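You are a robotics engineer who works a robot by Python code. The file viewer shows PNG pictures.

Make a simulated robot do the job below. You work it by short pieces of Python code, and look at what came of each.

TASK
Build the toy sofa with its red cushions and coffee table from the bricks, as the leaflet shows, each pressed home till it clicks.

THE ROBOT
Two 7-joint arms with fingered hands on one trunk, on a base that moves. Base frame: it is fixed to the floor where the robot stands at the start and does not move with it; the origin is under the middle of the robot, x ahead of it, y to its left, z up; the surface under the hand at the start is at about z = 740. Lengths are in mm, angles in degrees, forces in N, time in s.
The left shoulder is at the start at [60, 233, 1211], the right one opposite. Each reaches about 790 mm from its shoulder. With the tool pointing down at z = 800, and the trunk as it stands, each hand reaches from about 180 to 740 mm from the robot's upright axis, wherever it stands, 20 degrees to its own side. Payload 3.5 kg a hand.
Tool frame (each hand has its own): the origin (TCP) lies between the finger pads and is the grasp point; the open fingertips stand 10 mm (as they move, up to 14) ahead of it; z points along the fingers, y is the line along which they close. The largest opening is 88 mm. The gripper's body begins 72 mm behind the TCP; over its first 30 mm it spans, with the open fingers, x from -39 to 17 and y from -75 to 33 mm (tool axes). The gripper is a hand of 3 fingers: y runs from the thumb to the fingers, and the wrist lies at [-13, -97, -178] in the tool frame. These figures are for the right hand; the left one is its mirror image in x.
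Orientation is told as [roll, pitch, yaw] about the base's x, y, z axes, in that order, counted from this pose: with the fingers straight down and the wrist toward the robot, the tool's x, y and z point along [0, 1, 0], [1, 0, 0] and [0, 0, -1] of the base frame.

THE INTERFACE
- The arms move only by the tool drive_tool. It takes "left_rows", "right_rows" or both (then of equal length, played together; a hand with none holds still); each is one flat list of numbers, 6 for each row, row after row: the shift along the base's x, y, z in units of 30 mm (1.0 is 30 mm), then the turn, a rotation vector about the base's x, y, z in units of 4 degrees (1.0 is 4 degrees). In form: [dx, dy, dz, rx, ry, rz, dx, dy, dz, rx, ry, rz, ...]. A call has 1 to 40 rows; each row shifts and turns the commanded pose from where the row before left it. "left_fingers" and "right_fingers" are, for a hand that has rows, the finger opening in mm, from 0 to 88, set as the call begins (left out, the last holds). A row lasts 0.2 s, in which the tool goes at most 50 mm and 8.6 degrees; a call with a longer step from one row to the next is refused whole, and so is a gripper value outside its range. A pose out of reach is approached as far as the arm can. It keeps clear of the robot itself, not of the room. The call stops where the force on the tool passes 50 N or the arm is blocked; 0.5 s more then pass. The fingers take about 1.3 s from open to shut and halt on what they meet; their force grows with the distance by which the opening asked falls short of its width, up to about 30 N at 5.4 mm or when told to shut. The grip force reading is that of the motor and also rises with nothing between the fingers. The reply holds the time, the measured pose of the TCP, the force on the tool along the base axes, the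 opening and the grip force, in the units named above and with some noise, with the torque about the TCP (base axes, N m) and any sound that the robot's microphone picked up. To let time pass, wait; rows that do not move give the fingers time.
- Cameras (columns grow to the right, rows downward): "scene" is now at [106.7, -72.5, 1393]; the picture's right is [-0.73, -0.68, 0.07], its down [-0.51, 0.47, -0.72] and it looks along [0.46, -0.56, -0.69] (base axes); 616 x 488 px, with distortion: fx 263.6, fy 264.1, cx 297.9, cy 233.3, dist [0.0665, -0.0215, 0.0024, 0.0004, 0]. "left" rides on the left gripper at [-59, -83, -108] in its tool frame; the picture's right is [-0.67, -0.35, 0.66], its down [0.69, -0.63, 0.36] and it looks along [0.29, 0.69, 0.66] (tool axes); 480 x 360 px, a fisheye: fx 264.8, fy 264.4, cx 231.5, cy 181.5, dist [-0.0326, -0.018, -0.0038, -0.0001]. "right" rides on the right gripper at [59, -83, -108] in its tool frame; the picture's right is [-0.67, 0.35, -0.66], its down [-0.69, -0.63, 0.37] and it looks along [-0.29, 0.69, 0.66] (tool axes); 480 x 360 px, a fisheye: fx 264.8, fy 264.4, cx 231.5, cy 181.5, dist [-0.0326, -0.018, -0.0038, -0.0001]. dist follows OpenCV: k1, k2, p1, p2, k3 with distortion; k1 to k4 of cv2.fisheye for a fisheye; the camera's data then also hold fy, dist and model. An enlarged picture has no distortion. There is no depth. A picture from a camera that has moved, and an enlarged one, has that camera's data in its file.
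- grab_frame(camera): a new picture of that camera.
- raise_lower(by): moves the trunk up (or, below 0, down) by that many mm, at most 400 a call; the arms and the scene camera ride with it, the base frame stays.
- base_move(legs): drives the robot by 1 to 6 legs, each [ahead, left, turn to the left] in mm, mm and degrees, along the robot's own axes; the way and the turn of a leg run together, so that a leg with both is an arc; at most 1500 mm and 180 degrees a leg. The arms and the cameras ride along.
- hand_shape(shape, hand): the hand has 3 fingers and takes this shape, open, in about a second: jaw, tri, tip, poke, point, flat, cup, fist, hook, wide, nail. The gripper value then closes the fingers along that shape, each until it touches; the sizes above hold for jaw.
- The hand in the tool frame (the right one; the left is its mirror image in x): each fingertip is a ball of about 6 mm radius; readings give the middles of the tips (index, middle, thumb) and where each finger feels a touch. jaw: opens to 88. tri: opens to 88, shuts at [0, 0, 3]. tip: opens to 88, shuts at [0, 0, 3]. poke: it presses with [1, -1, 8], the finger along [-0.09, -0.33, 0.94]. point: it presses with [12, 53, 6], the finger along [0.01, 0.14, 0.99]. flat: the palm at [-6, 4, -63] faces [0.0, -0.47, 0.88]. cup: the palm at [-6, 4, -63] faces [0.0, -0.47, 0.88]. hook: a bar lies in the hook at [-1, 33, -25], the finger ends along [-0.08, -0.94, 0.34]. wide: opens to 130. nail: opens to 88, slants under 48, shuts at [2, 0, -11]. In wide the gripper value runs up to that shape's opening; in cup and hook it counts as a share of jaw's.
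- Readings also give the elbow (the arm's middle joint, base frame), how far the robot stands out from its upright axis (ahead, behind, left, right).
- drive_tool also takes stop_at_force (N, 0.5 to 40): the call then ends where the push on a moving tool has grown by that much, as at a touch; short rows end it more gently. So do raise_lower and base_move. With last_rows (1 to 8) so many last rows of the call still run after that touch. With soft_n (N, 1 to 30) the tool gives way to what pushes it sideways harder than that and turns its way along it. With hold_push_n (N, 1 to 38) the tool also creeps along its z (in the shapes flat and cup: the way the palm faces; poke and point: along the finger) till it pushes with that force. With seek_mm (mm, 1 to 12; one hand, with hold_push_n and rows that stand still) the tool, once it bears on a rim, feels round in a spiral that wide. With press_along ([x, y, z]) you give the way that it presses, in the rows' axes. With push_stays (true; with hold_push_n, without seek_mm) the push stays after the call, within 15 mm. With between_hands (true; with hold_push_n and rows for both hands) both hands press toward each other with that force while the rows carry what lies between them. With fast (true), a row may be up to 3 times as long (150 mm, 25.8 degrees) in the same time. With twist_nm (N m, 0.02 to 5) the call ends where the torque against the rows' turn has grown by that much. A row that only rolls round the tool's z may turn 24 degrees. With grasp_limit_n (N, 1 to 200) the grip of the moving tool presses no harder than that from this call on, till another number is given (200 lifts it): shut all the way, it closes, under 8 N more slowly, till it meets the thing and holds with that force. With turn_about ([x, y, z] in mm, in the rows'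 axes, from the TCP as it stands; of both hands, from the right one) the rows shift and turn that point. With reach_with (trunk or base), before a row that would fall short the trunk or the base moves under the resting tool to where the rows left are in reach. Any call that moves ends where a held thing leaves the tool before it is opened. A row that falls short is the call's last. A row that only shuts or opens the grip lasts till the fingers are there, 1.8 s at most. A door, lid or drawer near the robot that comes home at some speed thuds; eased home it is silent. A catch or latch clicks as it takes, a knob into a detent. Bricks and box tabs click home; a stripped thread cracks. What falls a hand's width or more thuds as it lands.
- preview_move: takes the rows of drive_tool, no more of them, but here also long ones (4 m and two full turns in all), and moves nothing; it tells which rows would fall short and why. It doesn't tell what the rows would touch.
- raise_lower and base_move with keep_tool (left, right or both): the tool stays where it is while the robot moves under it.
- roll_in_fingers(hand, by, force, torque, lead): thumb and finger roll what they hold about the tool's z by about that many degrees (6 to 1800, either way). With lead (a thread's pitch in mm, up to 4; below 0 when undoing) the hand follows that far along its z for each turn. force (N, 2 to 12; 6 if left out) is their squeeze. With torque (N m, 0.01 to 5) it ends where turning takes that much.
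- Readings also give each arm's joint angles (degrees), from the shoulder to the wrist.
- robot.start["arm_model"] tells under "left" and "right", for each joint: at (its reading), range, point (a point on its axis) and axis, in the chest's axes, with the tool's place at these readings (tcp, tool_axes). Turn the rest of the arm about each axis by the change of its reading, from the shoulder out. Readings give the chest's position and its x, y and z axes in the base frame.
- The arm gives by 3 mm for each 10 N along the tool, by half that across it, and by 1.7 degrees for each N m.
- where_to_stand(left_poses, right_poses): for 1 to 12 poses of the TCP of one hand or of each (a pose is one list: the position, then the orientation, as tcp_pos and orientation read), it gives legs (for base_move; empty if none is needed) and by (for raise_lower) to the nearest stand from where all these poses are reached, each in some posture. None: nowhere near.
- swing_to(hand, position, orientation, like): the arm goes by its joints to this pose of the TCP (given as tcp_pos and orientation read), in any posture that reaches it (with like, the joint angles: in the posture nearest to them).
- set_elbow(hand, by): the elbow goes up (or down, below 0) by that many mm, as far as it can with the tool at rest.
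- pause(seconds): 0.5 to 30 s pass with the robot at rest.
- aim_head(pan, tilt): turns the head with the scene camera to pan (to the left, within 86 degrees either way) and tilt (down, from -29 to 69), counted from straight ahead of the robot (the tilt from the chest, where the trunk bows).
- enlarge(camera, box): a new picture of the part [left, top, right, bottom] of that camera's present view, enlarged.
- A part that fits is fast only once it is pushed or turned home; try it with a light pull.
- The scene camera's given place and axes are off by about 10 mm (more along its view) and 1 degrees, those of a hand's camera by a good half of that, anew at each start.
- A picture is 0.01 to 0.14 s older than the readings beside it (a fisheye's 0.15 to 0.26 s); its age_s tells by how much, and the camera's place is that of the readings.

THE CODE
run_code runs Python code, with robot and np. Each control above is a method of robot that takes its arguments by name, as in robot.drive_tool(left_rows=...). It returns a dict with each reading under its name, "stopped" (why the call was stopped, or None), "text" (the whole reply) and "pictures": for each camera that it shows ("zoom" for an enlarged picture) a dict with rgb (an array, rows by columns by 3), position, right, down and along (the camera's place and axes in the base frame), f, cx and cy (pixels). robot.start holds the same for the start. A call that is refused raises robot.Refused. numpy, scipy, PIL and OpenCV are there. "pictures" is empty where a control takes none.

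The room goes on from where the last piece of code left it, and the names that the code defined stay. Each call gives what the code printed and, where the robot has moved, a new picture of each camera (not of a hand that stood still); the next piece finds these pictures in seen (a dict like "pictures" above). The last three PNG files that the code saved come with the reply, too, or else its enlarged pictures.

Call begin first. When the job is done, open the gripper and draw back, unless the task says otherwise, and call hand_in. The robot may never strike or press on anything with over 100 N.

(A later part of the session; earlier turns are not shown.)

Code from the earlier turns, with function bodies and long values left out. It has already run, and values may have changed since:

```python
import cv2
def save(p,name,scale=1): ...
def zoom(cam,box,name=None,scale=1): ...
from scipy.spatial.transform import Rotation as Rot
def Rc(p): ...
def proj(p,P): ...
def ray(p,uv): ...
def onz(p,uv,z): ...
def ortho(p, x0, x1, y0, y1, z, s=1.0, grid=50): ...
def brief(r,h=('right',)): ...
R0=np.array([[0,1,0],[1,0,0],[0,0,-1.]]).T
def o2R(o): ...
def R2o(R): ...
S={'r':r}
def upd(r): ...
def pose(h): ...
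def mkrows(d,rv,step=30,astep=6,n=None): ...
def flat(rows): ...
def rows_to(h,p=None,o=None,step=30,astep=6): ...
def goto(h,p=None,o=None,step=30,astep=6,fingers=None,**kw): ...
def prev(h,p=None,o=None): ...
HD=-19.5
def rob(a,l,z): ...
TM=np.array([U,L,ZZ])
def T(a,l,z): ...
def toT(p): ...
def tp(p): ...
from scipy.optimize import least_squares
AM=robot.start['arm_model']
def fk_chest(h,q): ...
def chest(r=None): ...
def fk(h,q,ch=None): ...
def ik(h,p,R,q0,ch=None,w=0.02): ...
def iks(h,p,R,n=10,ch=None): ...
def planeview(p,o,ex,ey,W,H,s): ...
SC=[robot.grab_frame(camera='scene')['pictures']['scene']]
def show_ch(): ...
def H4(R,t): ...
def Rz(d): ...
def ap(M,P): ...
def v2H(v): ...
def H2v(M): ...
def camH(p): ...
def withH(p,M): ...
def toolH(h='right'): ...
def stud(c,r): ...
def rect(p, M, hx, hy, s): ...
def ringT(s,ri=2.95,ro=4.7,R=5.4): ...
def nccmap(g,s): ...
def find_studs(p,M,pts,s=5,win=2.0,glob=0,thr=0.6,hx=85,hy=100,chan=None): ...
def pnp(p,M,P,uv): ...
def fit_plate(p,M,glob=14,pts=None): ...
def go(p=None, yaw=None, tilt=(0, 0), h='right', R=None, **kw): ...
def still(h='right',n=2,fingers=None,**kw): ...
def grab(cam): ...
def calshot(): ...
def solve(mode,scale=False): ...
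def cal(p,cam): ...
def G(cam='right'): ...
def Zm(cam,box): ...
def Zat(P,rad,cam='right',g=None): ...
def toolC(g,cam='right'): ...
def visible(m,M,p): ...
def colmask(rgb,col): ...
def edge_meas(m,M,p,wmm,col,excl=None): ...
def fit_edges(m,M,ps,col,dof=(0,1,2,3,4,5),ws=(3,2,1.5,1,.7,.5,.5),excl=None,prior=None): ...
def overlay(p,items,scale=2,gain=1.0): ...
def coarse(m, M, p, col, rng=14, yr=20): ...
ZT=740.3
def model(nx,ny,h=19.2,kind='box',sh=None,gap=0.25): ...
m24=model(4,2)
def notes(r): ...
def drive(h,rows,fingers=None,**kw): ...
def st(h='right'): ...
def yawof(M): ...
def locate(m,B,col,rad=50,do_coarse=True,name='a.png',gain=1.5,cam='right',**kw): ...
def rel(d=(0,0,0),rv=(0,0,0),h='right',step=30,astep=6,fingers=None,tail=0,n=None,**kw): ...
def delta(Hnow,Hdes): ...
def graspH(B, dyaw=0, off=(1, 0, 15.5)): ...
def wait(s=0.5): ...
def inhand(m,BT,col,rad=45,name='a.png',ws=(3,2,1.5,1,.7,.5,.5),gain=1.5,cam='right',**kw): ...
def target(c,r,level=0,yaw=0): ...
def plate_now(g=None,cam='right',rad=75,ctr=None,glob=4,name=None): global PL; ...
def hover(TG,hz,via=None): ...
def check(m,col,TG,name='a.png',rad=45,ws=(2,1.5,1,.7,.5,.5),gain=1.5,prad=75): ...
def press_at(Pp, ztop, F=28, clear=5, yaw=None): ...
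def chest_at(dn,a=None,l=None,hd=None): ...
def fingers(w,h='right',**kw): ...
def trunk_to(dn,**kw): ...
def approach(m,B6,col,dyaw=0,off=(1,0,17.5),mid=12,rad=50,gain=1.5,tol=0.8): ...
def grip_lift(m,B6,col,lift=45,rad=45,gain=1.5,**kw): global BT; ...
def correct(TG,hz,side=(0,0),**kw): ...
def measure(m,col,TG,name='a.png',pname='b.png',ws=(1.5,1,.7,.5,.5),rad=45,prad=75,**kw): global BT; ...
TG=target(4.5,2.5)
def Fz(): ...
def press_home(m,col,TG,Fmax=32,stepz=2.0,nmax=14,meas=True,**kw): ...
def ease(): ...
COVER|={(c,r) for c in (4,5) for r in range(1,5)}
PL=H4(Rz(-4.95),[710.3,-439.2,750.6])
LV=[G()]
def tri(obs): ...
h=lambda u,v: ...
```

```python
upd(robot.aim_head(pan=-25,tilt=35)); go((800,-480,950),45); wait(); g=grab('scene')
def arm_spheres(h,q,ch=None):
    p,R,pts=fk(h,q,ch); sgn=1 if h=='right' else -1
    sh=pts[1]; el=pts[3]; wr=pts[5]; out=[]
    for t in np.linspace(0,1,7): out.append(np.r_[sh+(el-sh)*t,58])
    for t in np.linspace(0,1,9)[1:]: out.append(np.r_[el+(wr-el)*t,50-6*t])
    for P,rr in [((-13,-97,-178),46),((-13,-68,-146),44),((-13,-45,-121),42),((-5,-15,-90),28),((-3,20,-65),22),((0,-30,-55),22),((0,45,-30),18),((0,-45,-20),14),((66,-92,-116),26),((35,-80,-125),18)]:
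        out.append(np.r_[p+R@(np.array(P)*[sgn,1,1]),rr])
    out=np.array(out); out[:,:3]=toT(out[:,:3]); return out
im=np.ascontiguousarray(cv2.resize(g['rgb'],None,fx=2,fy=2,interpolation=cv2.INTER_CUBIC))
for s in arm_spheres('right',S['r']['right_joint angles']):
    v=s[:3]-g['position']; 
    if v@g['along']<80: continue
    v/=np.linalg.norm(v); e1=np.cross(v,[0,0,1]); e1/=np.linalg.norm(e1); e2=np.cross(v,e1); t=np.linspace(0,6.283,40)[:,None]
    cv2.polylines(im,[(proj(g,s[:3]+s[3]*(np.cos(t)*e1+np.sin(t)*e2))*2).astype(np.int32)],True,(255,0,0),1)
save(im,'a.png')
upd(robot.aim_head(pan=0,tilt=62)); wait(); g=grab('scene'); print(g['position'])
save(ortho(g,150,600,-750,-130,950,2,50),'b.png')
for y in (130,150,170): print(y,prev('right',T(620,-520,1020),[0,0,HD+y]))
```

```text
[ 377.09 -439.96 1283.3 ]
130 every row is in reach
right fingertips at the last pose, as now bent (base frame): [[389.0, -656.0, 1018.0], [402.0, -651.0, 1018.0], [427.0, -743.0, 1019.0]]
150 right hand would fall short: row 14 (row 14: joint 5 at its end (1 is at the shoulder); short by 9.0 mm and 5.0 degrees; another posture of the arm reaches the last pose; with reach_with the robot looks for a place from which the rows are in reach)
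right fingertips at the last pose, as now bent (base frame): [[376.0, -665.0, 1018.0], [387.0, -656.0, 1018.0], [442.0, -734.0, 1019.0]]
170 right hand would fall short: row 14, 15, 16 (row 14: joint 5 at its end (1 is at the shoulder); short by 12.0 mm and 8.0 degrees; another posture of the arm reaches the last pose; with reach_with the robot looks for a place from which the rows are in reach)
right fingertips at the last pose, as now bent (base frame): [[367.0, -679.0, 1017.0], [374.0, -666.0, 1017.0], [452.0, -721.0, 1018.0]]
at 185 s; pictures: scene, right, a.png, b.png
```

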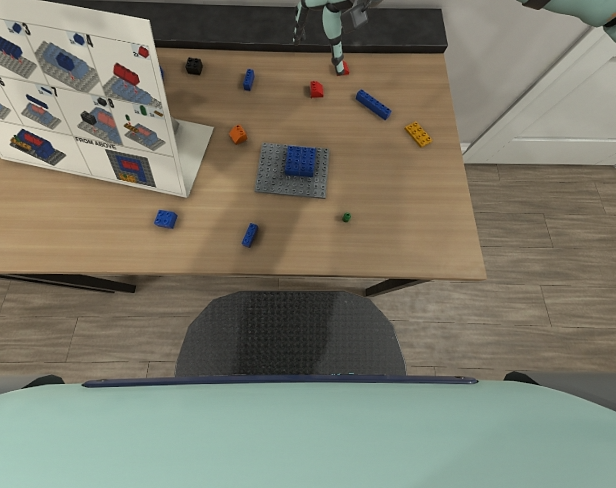

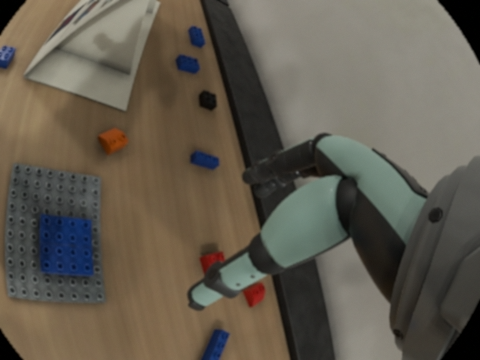

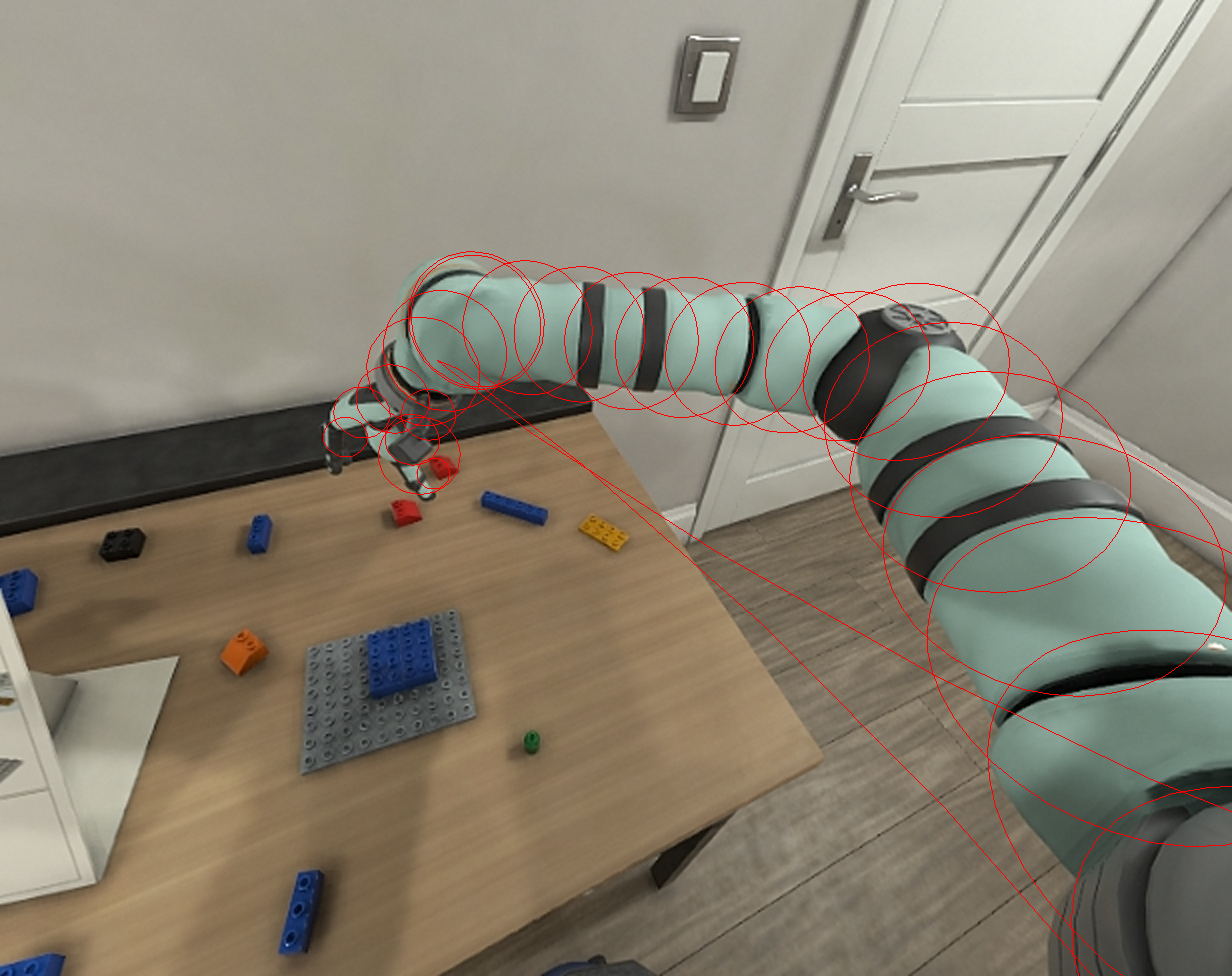

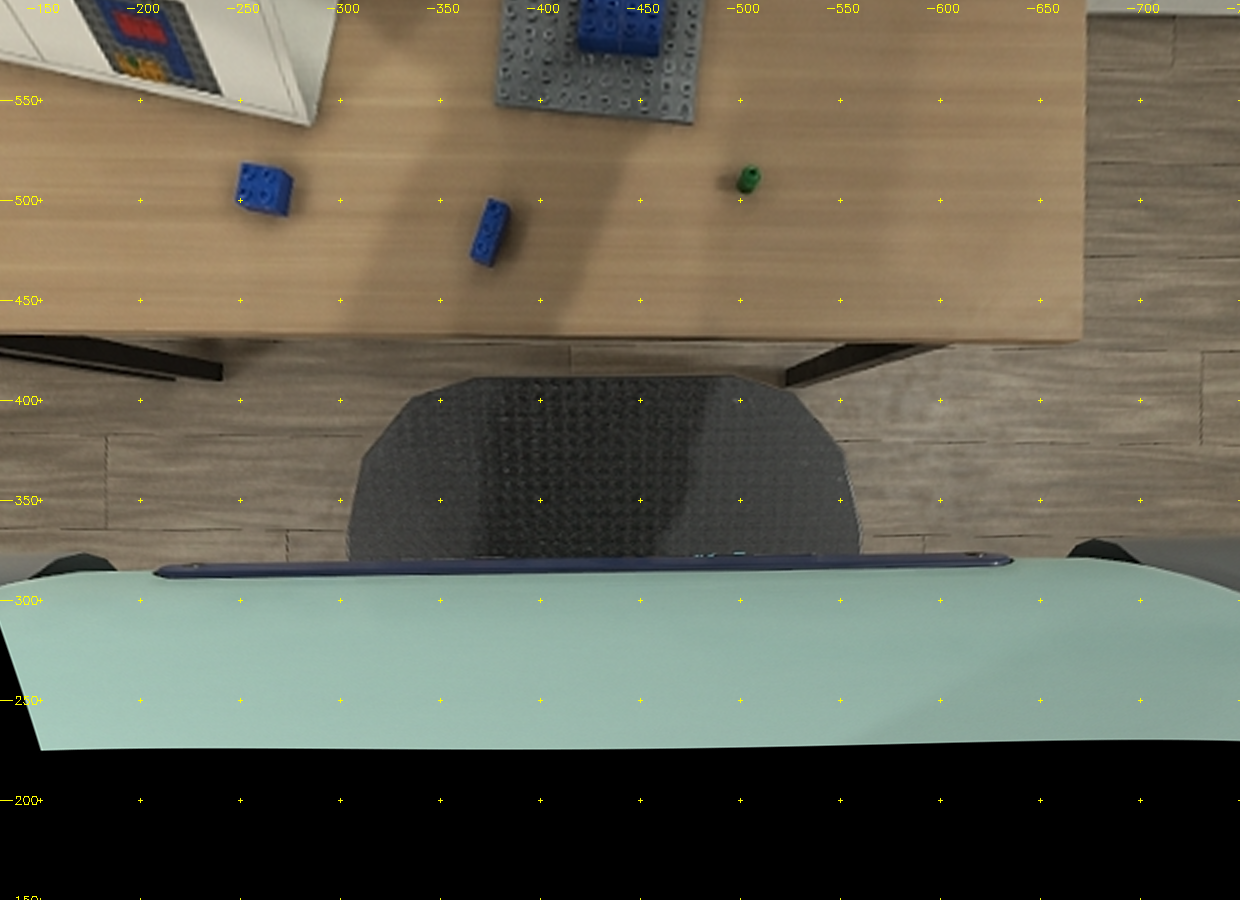

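```python
print(prev('right',T(640,-720,980),[0,0,HD+125]))
go((700,-650,980),60); go((640,-720,980),125); wait(); st(); g=G(); GB=g; save(g,'a.png',2)
```

```text
right hand would fall short: row 10 (row 10: joint 5 at its end (1 is at the shoulder); short by 9.0 mm and 3.0 degrees; another posture of the arm reaches the last pose; with reach_with the robot looks for a place from which the rows are in reach)
right fingertips at the last pose, as now bent (base frame): [[345.0, -849.0, 977.0], [359.0, -845.0, 977.0], [375.0, -939.0, 978.0]]
   >> right hand out of reach, approached as far as the arm can: row 11 (row 11: joint 5 at its end (1 is at the shoulder); short by 5.0 mm and 4.0 degrees)
t 191.2 pos [ 644.3  -717.91  976.  ] yaw,tl,ta [121.4   -0.34   0.21] F [ 0.12  0.26 -0.4 ] T [-0.04 -0.01 -0.01] w 83.5 gf 0.0 q [  54.   76.  -29.  104.  164. -120.  -37.]
at 191 s; pictures: scene, right, a.png
```

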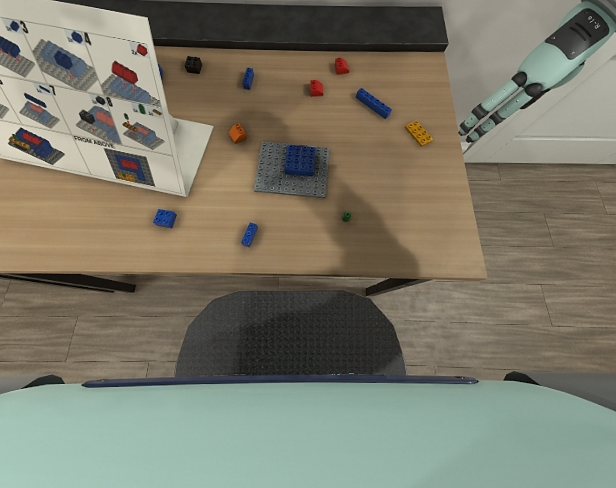

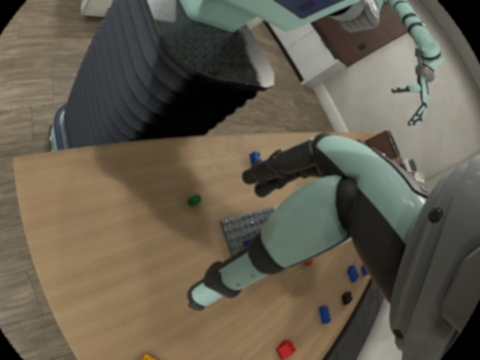

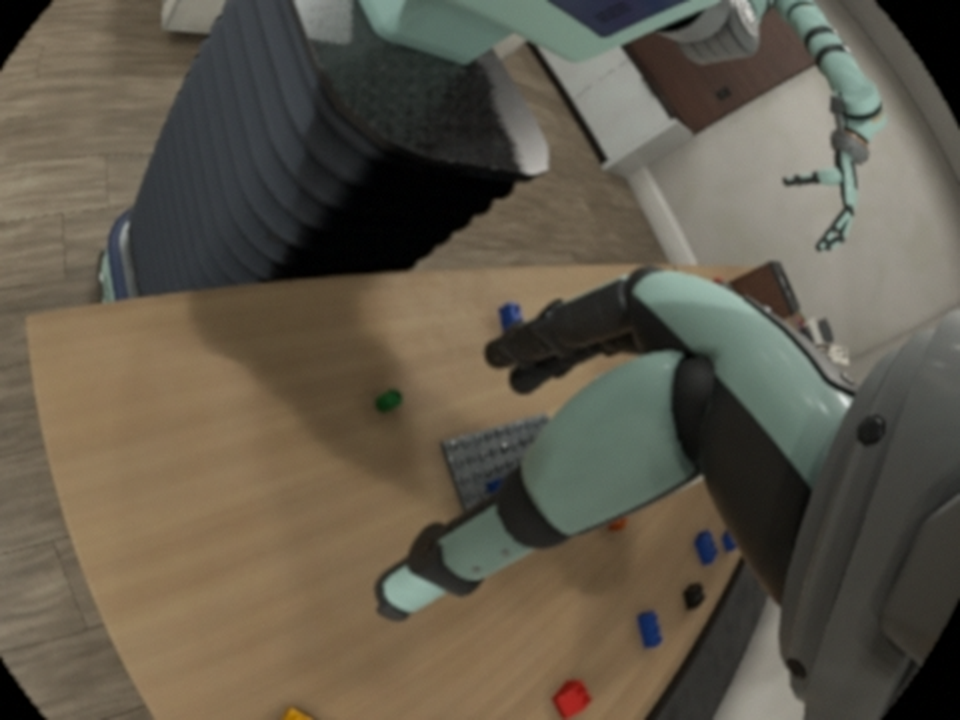

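```python
gs=grab('scene')
ims=[]
for zz in (880,910,940):
    a=ortho(GB,-50,500,-680,-200,zz,0.85,50); b=ortho(gs,-50,500,-680,-200,zz,0.85,50)
    ims.append(np.vstack([np.clip(a*1.6,0,255).astype(np.uint8),b]))
save(np.hstack(ims),'a.png')
```

```text
at 191 s; pictures: a.png
```

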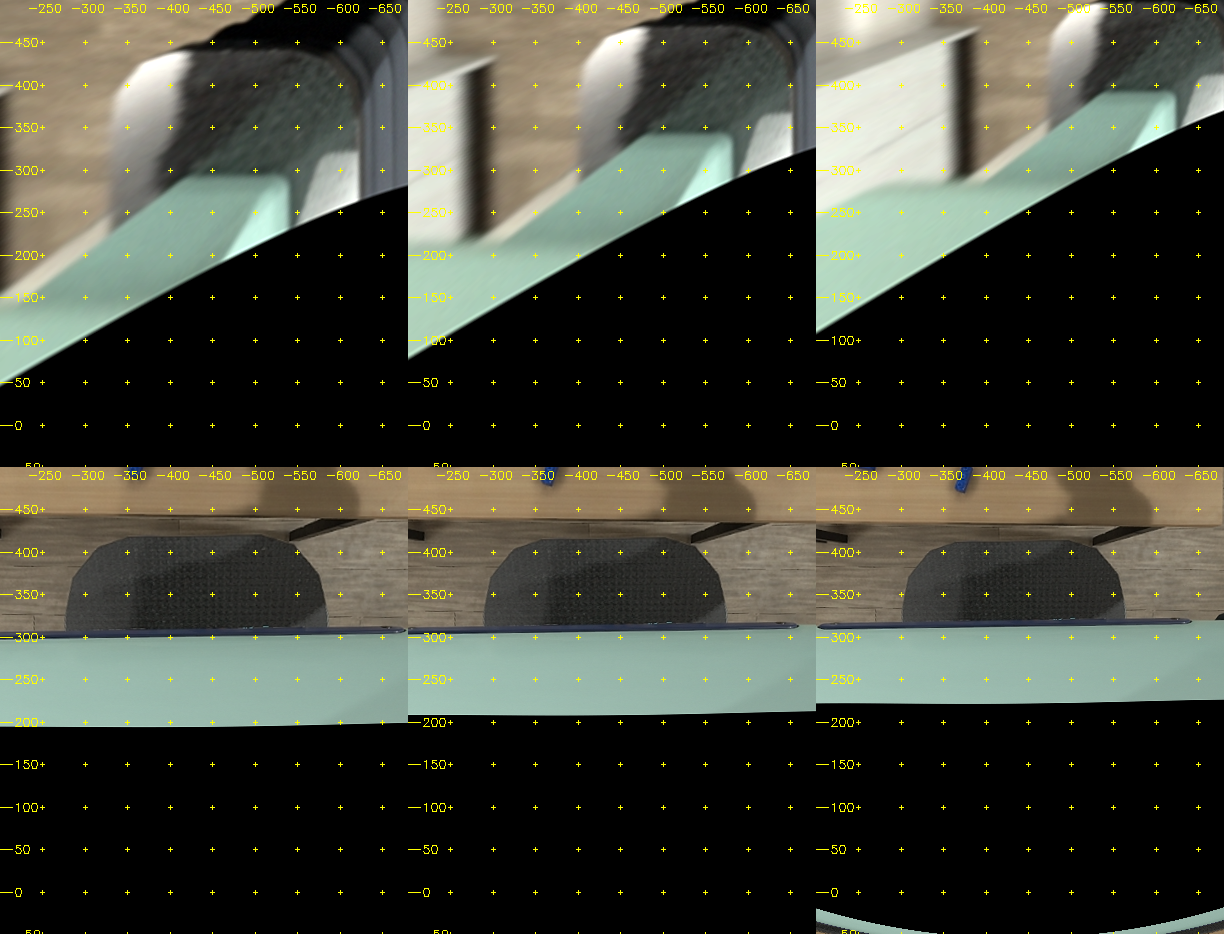

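```python
LF=dict(TR=np.array([787,-228,998.]),TL=np.array([875,200,998.]),BR=np.array([638,-200,741.]))
e1=LF['TL']-LF['TR']; W1=np.linalg.norm(e1); e1/=W1; e2=LF['BR']-LF['TR']; e2-=e1*(e2@e1); W2=np.linalg.norm(e2); e2/=W2; e3=np.cross(e1,e2)
print(W1,W2,e3)
def leaf_d(P):
    Q=P-LF['TR']; u=np.clip(Q@e1,0,W1); v=np.clip(Q@e2,0,W2)
    d=np.linalg.norm(Q-u[:,None]*e1-v[:,None]*e2,axis=1)
    # ribs: from the foot's back edge up to 2/3 of the card
    A=LF['TR']+e2*W2*.25; Bq=np.array([823,-245,741.]); f2=Bq-A; f2-=e1*(f2@e1); W3=np.linalg.norm(f2); f2/=W3
    Q=P-A; u=np.clip(Q@e1,30,W1-30); v=np.clip(Q@f2,0,W3)
    return np.minimum(d,np.linalg.norm(Q-u[:,None]*e1-v[:,None]*f2,axis=1))
def clear(h,q,ch=None):
    s=arm_spheres(h,q,ch); return np.minimum(leaf_d(s[:,:3])-s[:,3],1200-s[:,0]-s[:,3])
def base_a(hd,gap=25):
    t=np.radians(abs(hd)); return 465-gap-(90*abs(np.cos(t))+60*np.sin(t)+100)
def plan(h,P,yaw,hd,x0,tmax=(25,12)):
    rg=np.array(AM[h]['range'])
    def un(x): return x[:7],chest_at(x[8],base_a(hd),x[7],hd),Rz(yaw)@Rot.from_rotvec([x[9],x[10],0],degrees=True).as_matrix()@R0
    def res(x):
        q,ch,Rt=un(x); pp,RR,_=fk(h,q,ch); c=clear(h,q,ch)
        return np.r_[(toT(pp)-P)*3,Rot.from_matrix(TM@RR@Rt.T).as_rotvec(degrees=True)*10,np.maximum(0,70-c)**2/70,x[9]*.1,x[10]*.2]
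    lo=np.r_[rg[:,0]+8,-700,0,-tmax[0],-tmax[1]]; hi=np.r_[rg[:,1]-8,700,330,tmax[0],tmax[1]]; lo[3]=25
    s=least_squares(res,np.clip(x0,lo+.1,hi-.1),bounds=(lo,hi),max_nfev=80,x_scale=[10]*7+[30,30,5,5]); q,ch,Rt=un(s.x)
    return s.x,np.linalg.norm(s.fun[:6]),clear(h,q,ch).min(),clear(h,q,ch).argmin()
for hd in (60,75,90):
    for x0 in ([60,90,-60,60,60,-50,30,-100,230,0,0],[100,100,-110,60,60,-50,30,-100,230,0,0],[20,100,-60,50,-60,50,130,0,230,0,0]):
        x,e,c,i=plan('right',np.array([1005,33,757.]),90,hd,np.array(x0,float)); print(hd,base_a(hd).round(),x.round(),round(e,1),round(c),i)
for hd in (-75,-90):
    for x0 in ([60,90,-60,60,60,-50,30,200,230,0,0],[100,100,-110,60,60,-50,30,200,230,0,0]):
        x,e,c,i=plan('left',np.array([1005,33,757.]),-90,hd,np.array(x0,float)); print(hd,base_a(hd).round(),x.round(),round(e,1),round(c),i)
```

```text
436.9530867267103 298.3744891767769 [-0.84  0.17  0.51]
60 243.0 [  90.   89. -122.   71.  156.  -30.  -61. -117.  158.  -13.   12.] 10.4 33 9
60 243.0 [  90.   89. -122.   71.  156.  -30.  -61. -117.  158.  -13.   12.] 10.4 33 9
60 243.0 [  88.   85. -139.   61.   -4.   41.   70.  -42.  181.   -6.   12.] 5.4 39 9
75 259.0 [  39.   95.  -79.   68.  156.  -29.  -62. -161.  200.  -11.   12.] 3.7 44 9
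75 259.0 [  65.   95. -129.   62.   10.   42.   62.  -88.  205.   -4.   12.] 1.1 52 10
75 259.0 [  65.   95. -129.   62.    9.   42.   62.  -88.  205.   -4.   12.] 1.1 52 10
90 280.0 [ -21.   88.  -24.   64.  156.  -29.  -65. -183.  239.   -9.   12.] 1.0 53 9
90 280.0 [  -6.   95.  -65.   60.   20.   42.   53. -140.  238.   -3.    7.] 0.2 60 9
90 280.0 [  -6.   95.  -65.   60.   20.   42.   53. -140.  238.   -3.    7.] 0.2 60 9
-75 259.0 [ 13.  91. -57.  62. 156. -34. -66. 146. 245.   8.  12.] 36.9 19 10
-75 259.0 [ 64.  93. -21.  50. -84.  80. 117. 510.   0.  -6.  -8.] 0.1 63 9
-90 280.0 [-29.  81. -18.  59. 156. -35. -70. 175. 278.   6.  12.] 25.2 25 10
-90 280.0 [  1.  96. -96.  59.  36.  58.  35.  95. 241.   0.  12.] 2.8 45 10
at 191 s; pictures: none, as the robot has not moved
```

```python
go((700,-650,1000),60)
ps=tp(SC[1]); print(onz(ps,[[115,303],[45,415],[60,215]],0), onz(ps,[[62,246],[112,300]],600))
upd(robot.aim_head(pan=86,tilt=45)); wait(); g=grab('scene'); save(g,'a.png',1.5)
save(ortho(g,-1200,700,-900,1200,0,0.5,200),'b.png')
print(onz(GB,h(165,28),0),onz(GB,h(222,36),0))
```

```text
[[ -924.57  1156.11     0.  ]
 [ -990.19   468.26     0.  ]
 [-2115.96  2778.77     0.  ]] [[-869.36 1040.96  600.  ]
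 [-423.54  536.61  600.  ]]
[[-944.01 -374.46    0.  ]] [[-923.15 -143.64    0.  ]]
at 196 s; pictures: scene, right, a.png, b.png
```

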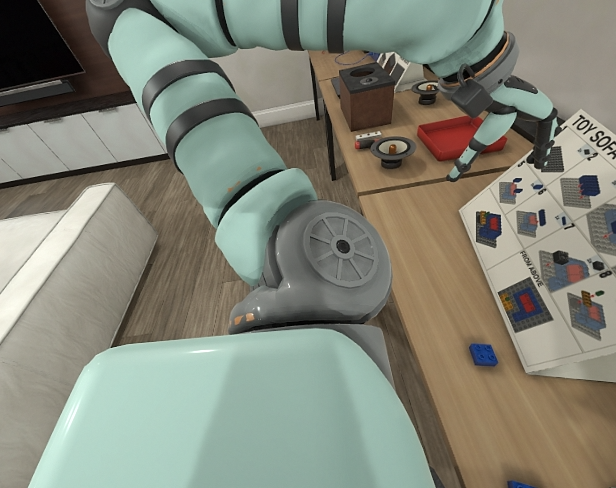

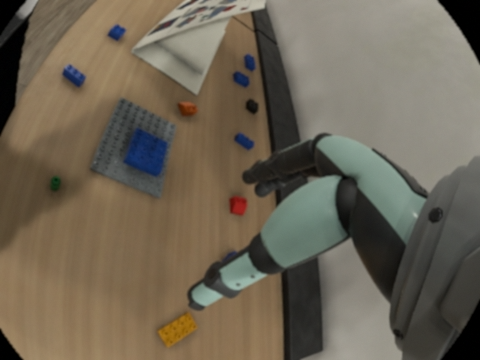

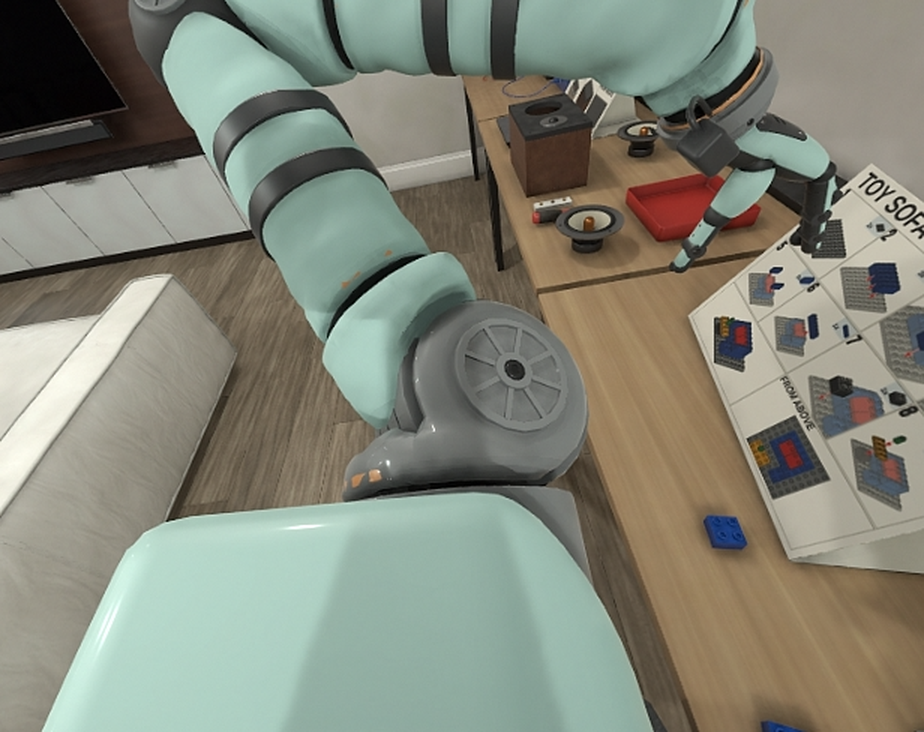

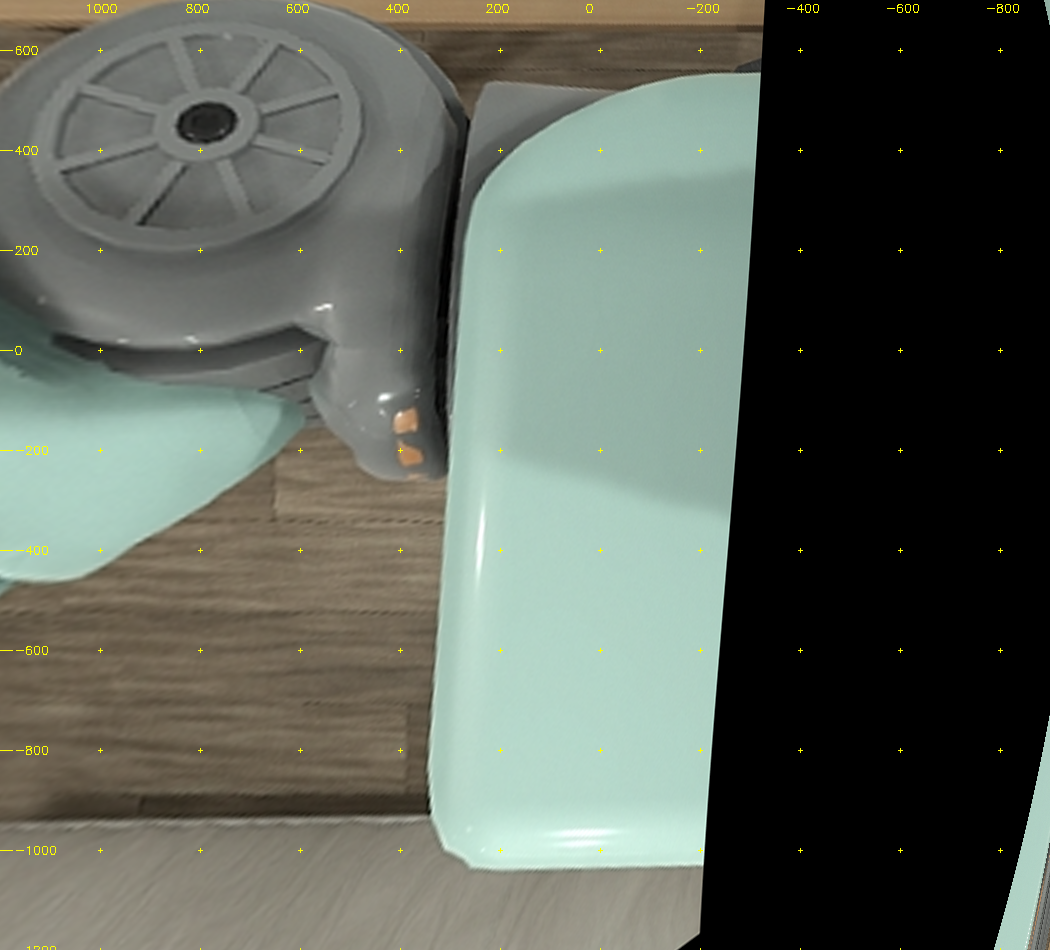

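```python
def ikc(h,P,Rt,q0,ch=None,want=80):
    rg=np.array(AM[h]['range']); mid=rg.mean(1); hw=(rg[:,1]-rg[:,0])/2; q0=np.array(q0,float)
    def res(q):
        pp,RR,_=fk(h,q,ch); c=clear(h,q,ch)
        return np.r_[(toT(pp)-P)*3,Rot.from_matrix(TM@RR@Rt.T).as_rotvec(degrees=True)*10,np.maximum(0,want-c)**2/want*.5,(q-q0)*.03,((q-mid)/hw)**5*3]
    s=least_squares(res,np.clip(q0,rg[:,0]+3,rg[:,1]-3),bounds=(rg[:,0]+2,rg[:,1]-2),max_nfev=80)
    return s.x,np.linalg.norm(s.fun[:6]),clear(h,s.x,ch).min()
ch=chest_at(240,275,-140,90); Rt=Rz(90)@Rot.from_rotvec([0,6,0],degrees=True).as_matrix()@R0
q=[-6,95,-65,60,20,42,53]
for P in [(1005,33,757),(1005,33,800),(1005,33,860),(1005,30,950),(1000,20,1050),(950,20,1100),(850,40,1100),(760,70,1100)]:
    q,e,c=ikc('right',np.array(P,float),Rt,q,ch); print(P,q.round(),round(e,1),round(c),toT(fk('right',q,ch)[2][3]).round())
QT=q.copy()
```

```text
(1005, 33, 757) [ -1.  92. -72.  53.  17.  50.  54.] 0.9 53 [ 816.  -85. 1145.]
(1005, 33, 800) [ -3. 100. -71.  61.  21.  51.  53.] 0.0 82 [ 815.  -83. 1187.]
(1005, 33, 860) [ -5. 110. -73.  68.  24.  54.  52.] 0.0 87 [ 806.  -76. 1238.]
(1005, 30, 950) [ -5. 123. -78.  73.  24.  64.  52.] 0.0 111 [ 781.  -65. 1299.]
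(1000, 20, 1050) [ -1. 135. -85.  73.  18.  77.  53.] 0.0 141 [ 748.  -64. 1350.]
(950, 20, 1100) [ 31. 145. -90.  83. -10.  71.  75.] 25.2 145 [ 716. -138. 1379.]
(850, 40, 1100) [ 97. 145. -90. 100. -89.  96. 125.] 150.5 107 [ 757. -222. 1256.]
(760, 70, 1100) [ 115.  145.  -90.  125. -108.  105.  151.] 140.2 147 [ 770. -214. 1214.]
at 196 s; pictures: none, as the robot has not moved
```

```python
r=upd(robot.base_move(legs=[[-150,0,0]])); notes(r)
trunk_to(390)
upd(robot.aim_head(pan=-86,tilt=30)); wait(); g=grab('scene'); save(g,'a.png',1.5); st()
print(toT(rob(0,0,0)))
```

```text
[-390.0, 65.0] [ -23.36   -0.53 1314.9 ] 0.8078972623183243 [513.0, 265.0, 541.0, 552.0] [ 407.99  -61.97 1271.7 ] [ 546.32 -652.14 1189.4 ]
t 204.8 pos [ 546.64 -653.94 1191.1 ] yaw,tl,ta [60.1   0.2  -0.35] F [ 1.21 -0.42 -0.4 ] T [-0.    0.04 -0.02] w 83.5 gf 0.1 q [ 59.  70. -43. 105. 121. -79.   7.] 
[  77.62 -442.36    0.  ]
at 205 s; pictures: scene, right, left, a.png
```

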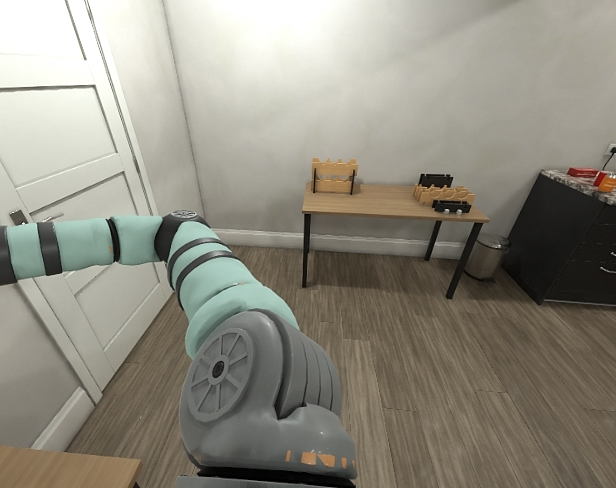

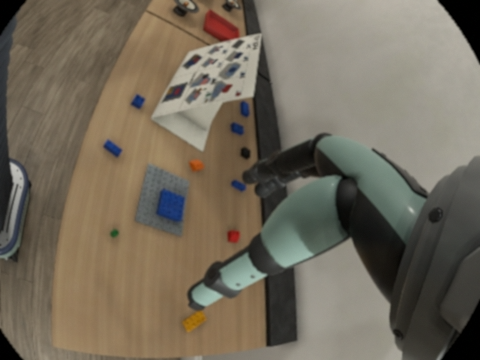

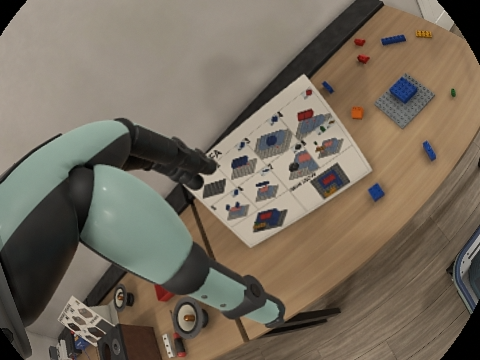

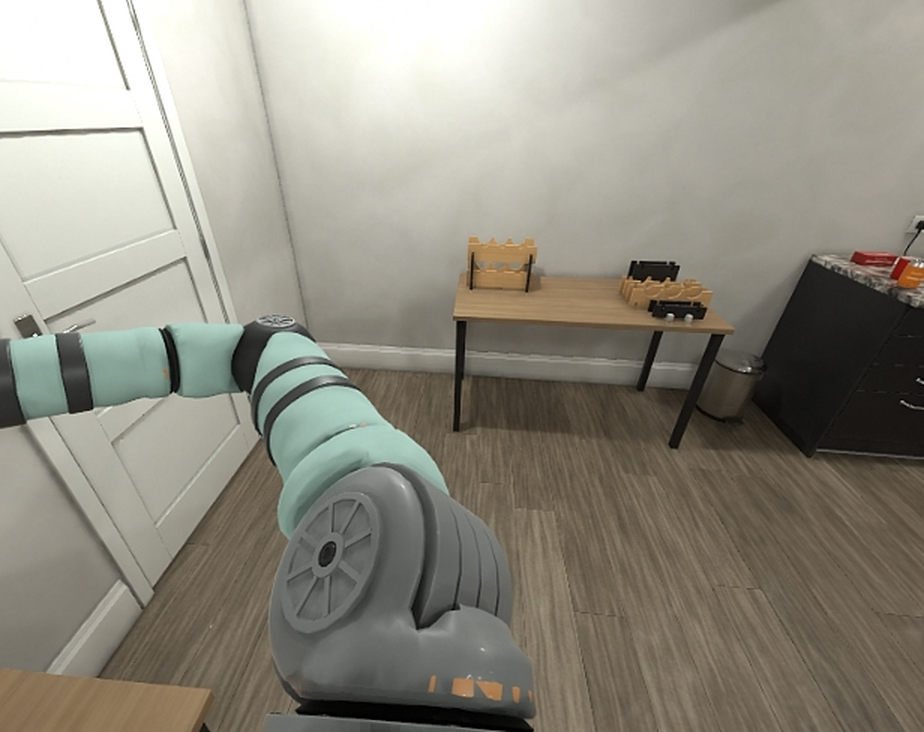

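```python
tg=rob(170,-710,1100); print(toT(tg))
q,e,c=ikc('right',toT(tg),Rz(0.8)@R0,[-5,123,-78,73,24,64,52]); print(q.round(),e,c)
try:
    r=upd(robot.swing_to(hand='right',position=list(map(float,tg)),orientation=[0,0,HD+0.8],like=list(map(float,q)))); notes(r); st(); print(toT(r['right_elbow']))
except robot.Refused as ex: print(ex)
```

```text
[  251.33 -1151.46  1100.  ]
[ -3. 124. -77.  79.  26.  57.  52.] 0.004729132624430568 830.3279906627448
t 208.2 pos [  251.31 -1151.56  1100.  ] yaw,tl,ta [ 0.8 -0.2  0. ] F [ 0.19 -0.25 -0.7 ] T [-0.01 -0.01  0.01] w 83.5 gf 0.0 q [ -3. 124. -77.  80.  27.  56.  51.] 
[ 105.57 -948.78 1465.9 ]
at 208 s; pictures: scene, right
```

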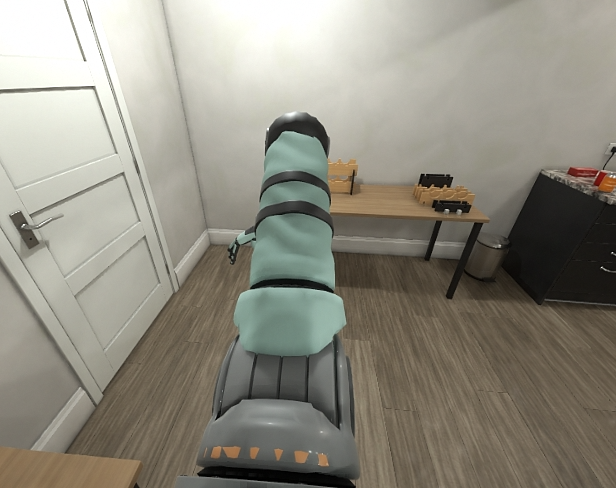

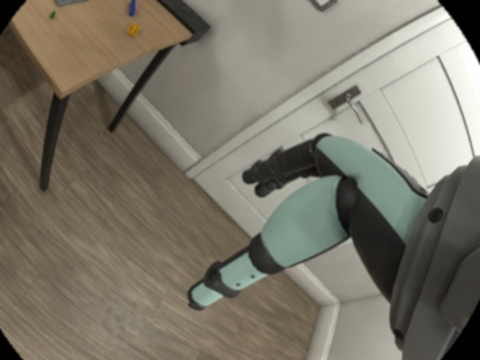

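```python
hd=S['r']['robot x, y, heading'][2]-HD
r=upd(robot.base_move(legs=[[0,0,90-hd],[300,0,0]])); notes(r); print(toT(rob(0,0,0)),r['robot x, y, heading'][2]-HD,r['stands out']); st()
upd(robot.aim_head(pan=-60,tilt=55)); wait()
```

```text
[  71.23 -151.41    0.  ] 91.4 [395.0, 259.0, 540.0, 780.0]
t 214.6 pos [ 776.4    37.84 1099.7 ] yaw,tl,ta [91.9  0.  -0. ] F [-0.42  0.28  0.1 ] T [-0.02 -0.01 -0.01] w 83.5 gf 0.1 q [ -3. 124. -77.  80.  27.  56.  51.]
at 216 s; pictures: scene, right, left
```

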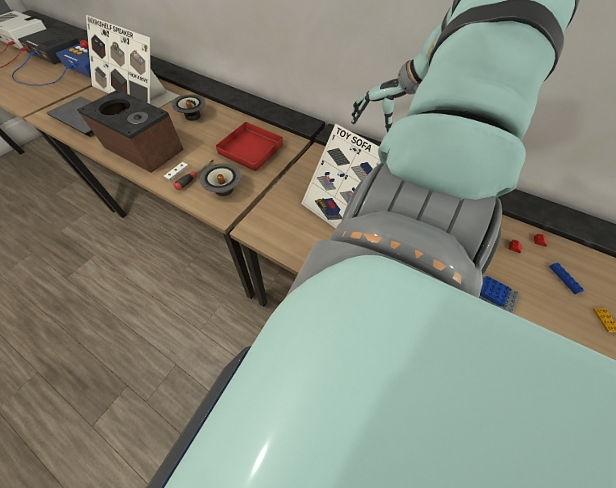

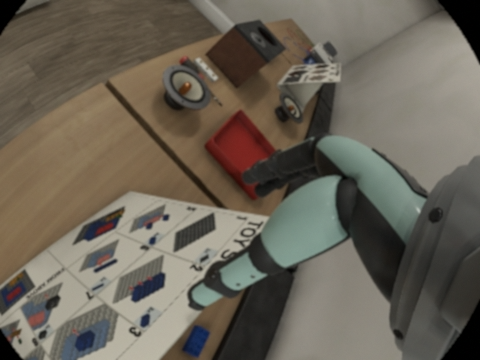

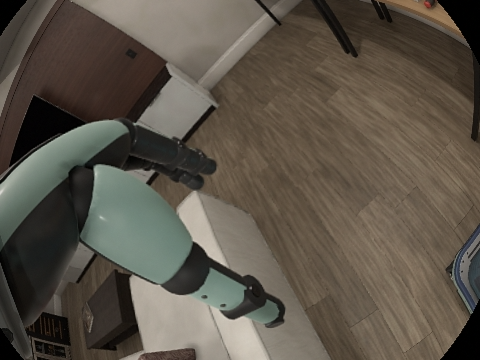

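```python
r=upd(robot.base_move(legs=[[0,0,-1.4],[5,-140,0]],stop_at_force=10)); notes(r); print(toT(rob(0,0,0)),r['robot x, y, heading'][2]-HD,r['stands out']); st()
upd(robot.aim_head(pan=-10,tilt=62)); wait(); g=grab('scene'); print(g['position'])
a=ortho(g,0,600,-200,400,740,1,50); b=ortho(g,0,600,-200,400,1030,1,50); save(np.hstack([a,b]),'a.png')
```

```text
[ 212.86 -143.05    0.  ] 90.0 [392.0, 260.0, 538.0, 781.0]
t 220.2 pos [ 922.79   23.8  1100.  ] yaw,tl,ta [90.4  0.   0.1] F [-0.77  0.37 -0.1 ] T [0.01 0.03 0.  ] w 83.5 gf 0.0 q [ -3. 124. -77.  80.  27.  56.  51.] 
[ 226.74  -77.99 1496.4 ]
at 222 s; pictures: scene, right, left, a.png
```

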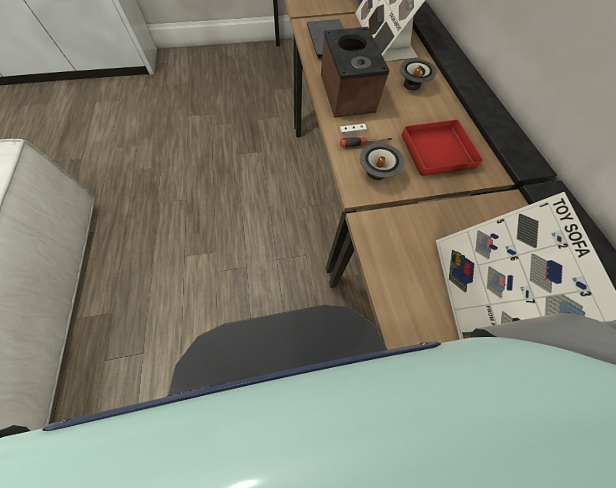

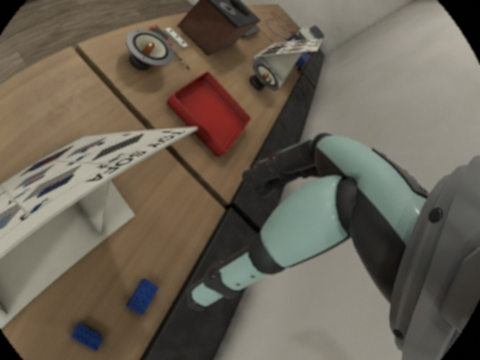

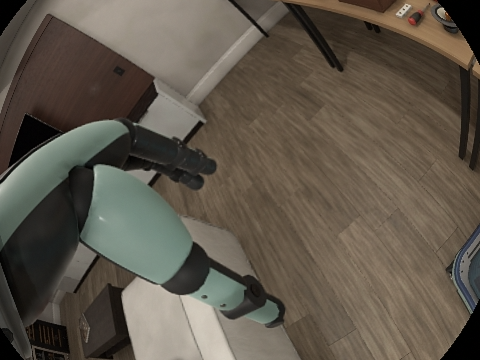

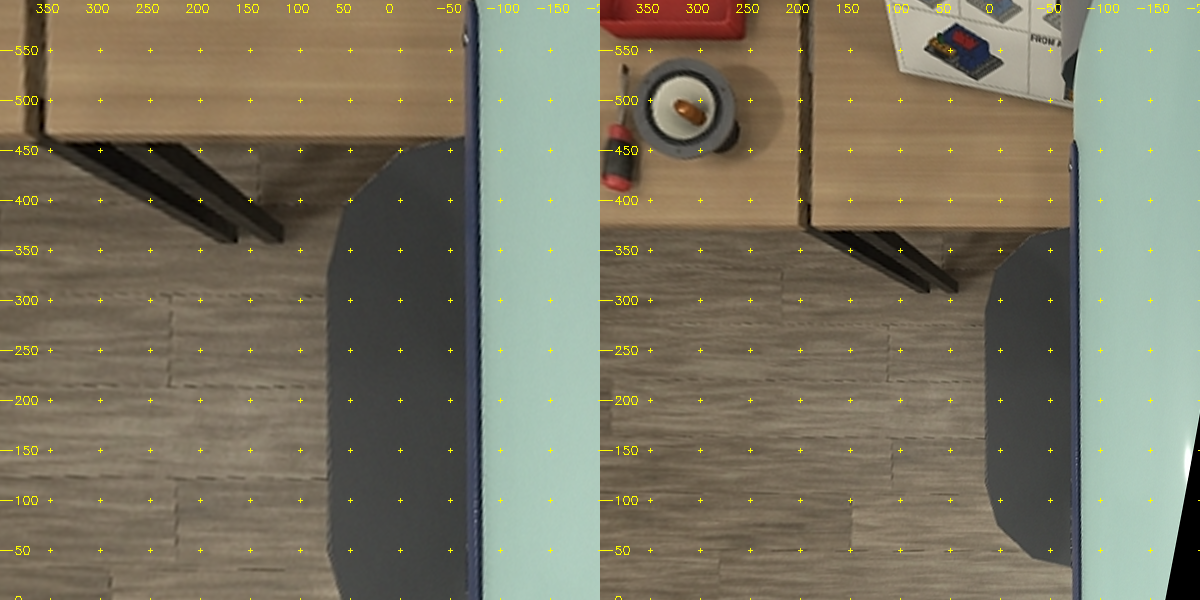

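```python
r=upd(robot.base_move(legs=[[0,-57,0]],stop_at_force=8)); notes(r); print(toT(rob(0,0,0)),r['robot x, y, heading'][2]-HD); wait(); st()
g=G(); im=np.ascontiguousarray(cv2.resize(g['rgb'],None,fx=2,fy=2,interpolation=cv2.INTER_CUBIC))
for t in np.linspace(0,1,20):
    u,v=proj(g,LF['TR']*(1-t)+LF['TL']*t)*2; cv2.circle(im,(int(u),int(v)),3,(255,0,0),-1)
save(im,'b.png')
B,B6=locate(m24,H4(Rz(88),[1005,33,ZT]),'blue',rad=60)
```

```text
[ 271.77 -144.04    0.  ] 89.9
t 224.4 pos [ 977.91   23.9  1100.8 ] yaw,tl,ta [90.5  0.   0.1] F [ 0.36 -0.4  -0.1 ] T [-0.    0.01  0.02] w 83.5 gf 0.1 q [ -3. 124. -77.  80.  27.  56.  51.] 
located [1014.26   40.41  740.3     0.      0.     91.58] 0.085 271 6dof [1015.07   41.09  738.06   -0.39   -0.97   91.59] 0.064 341
at 224 s; pictures: scene, right, left, b.png, a.png
```

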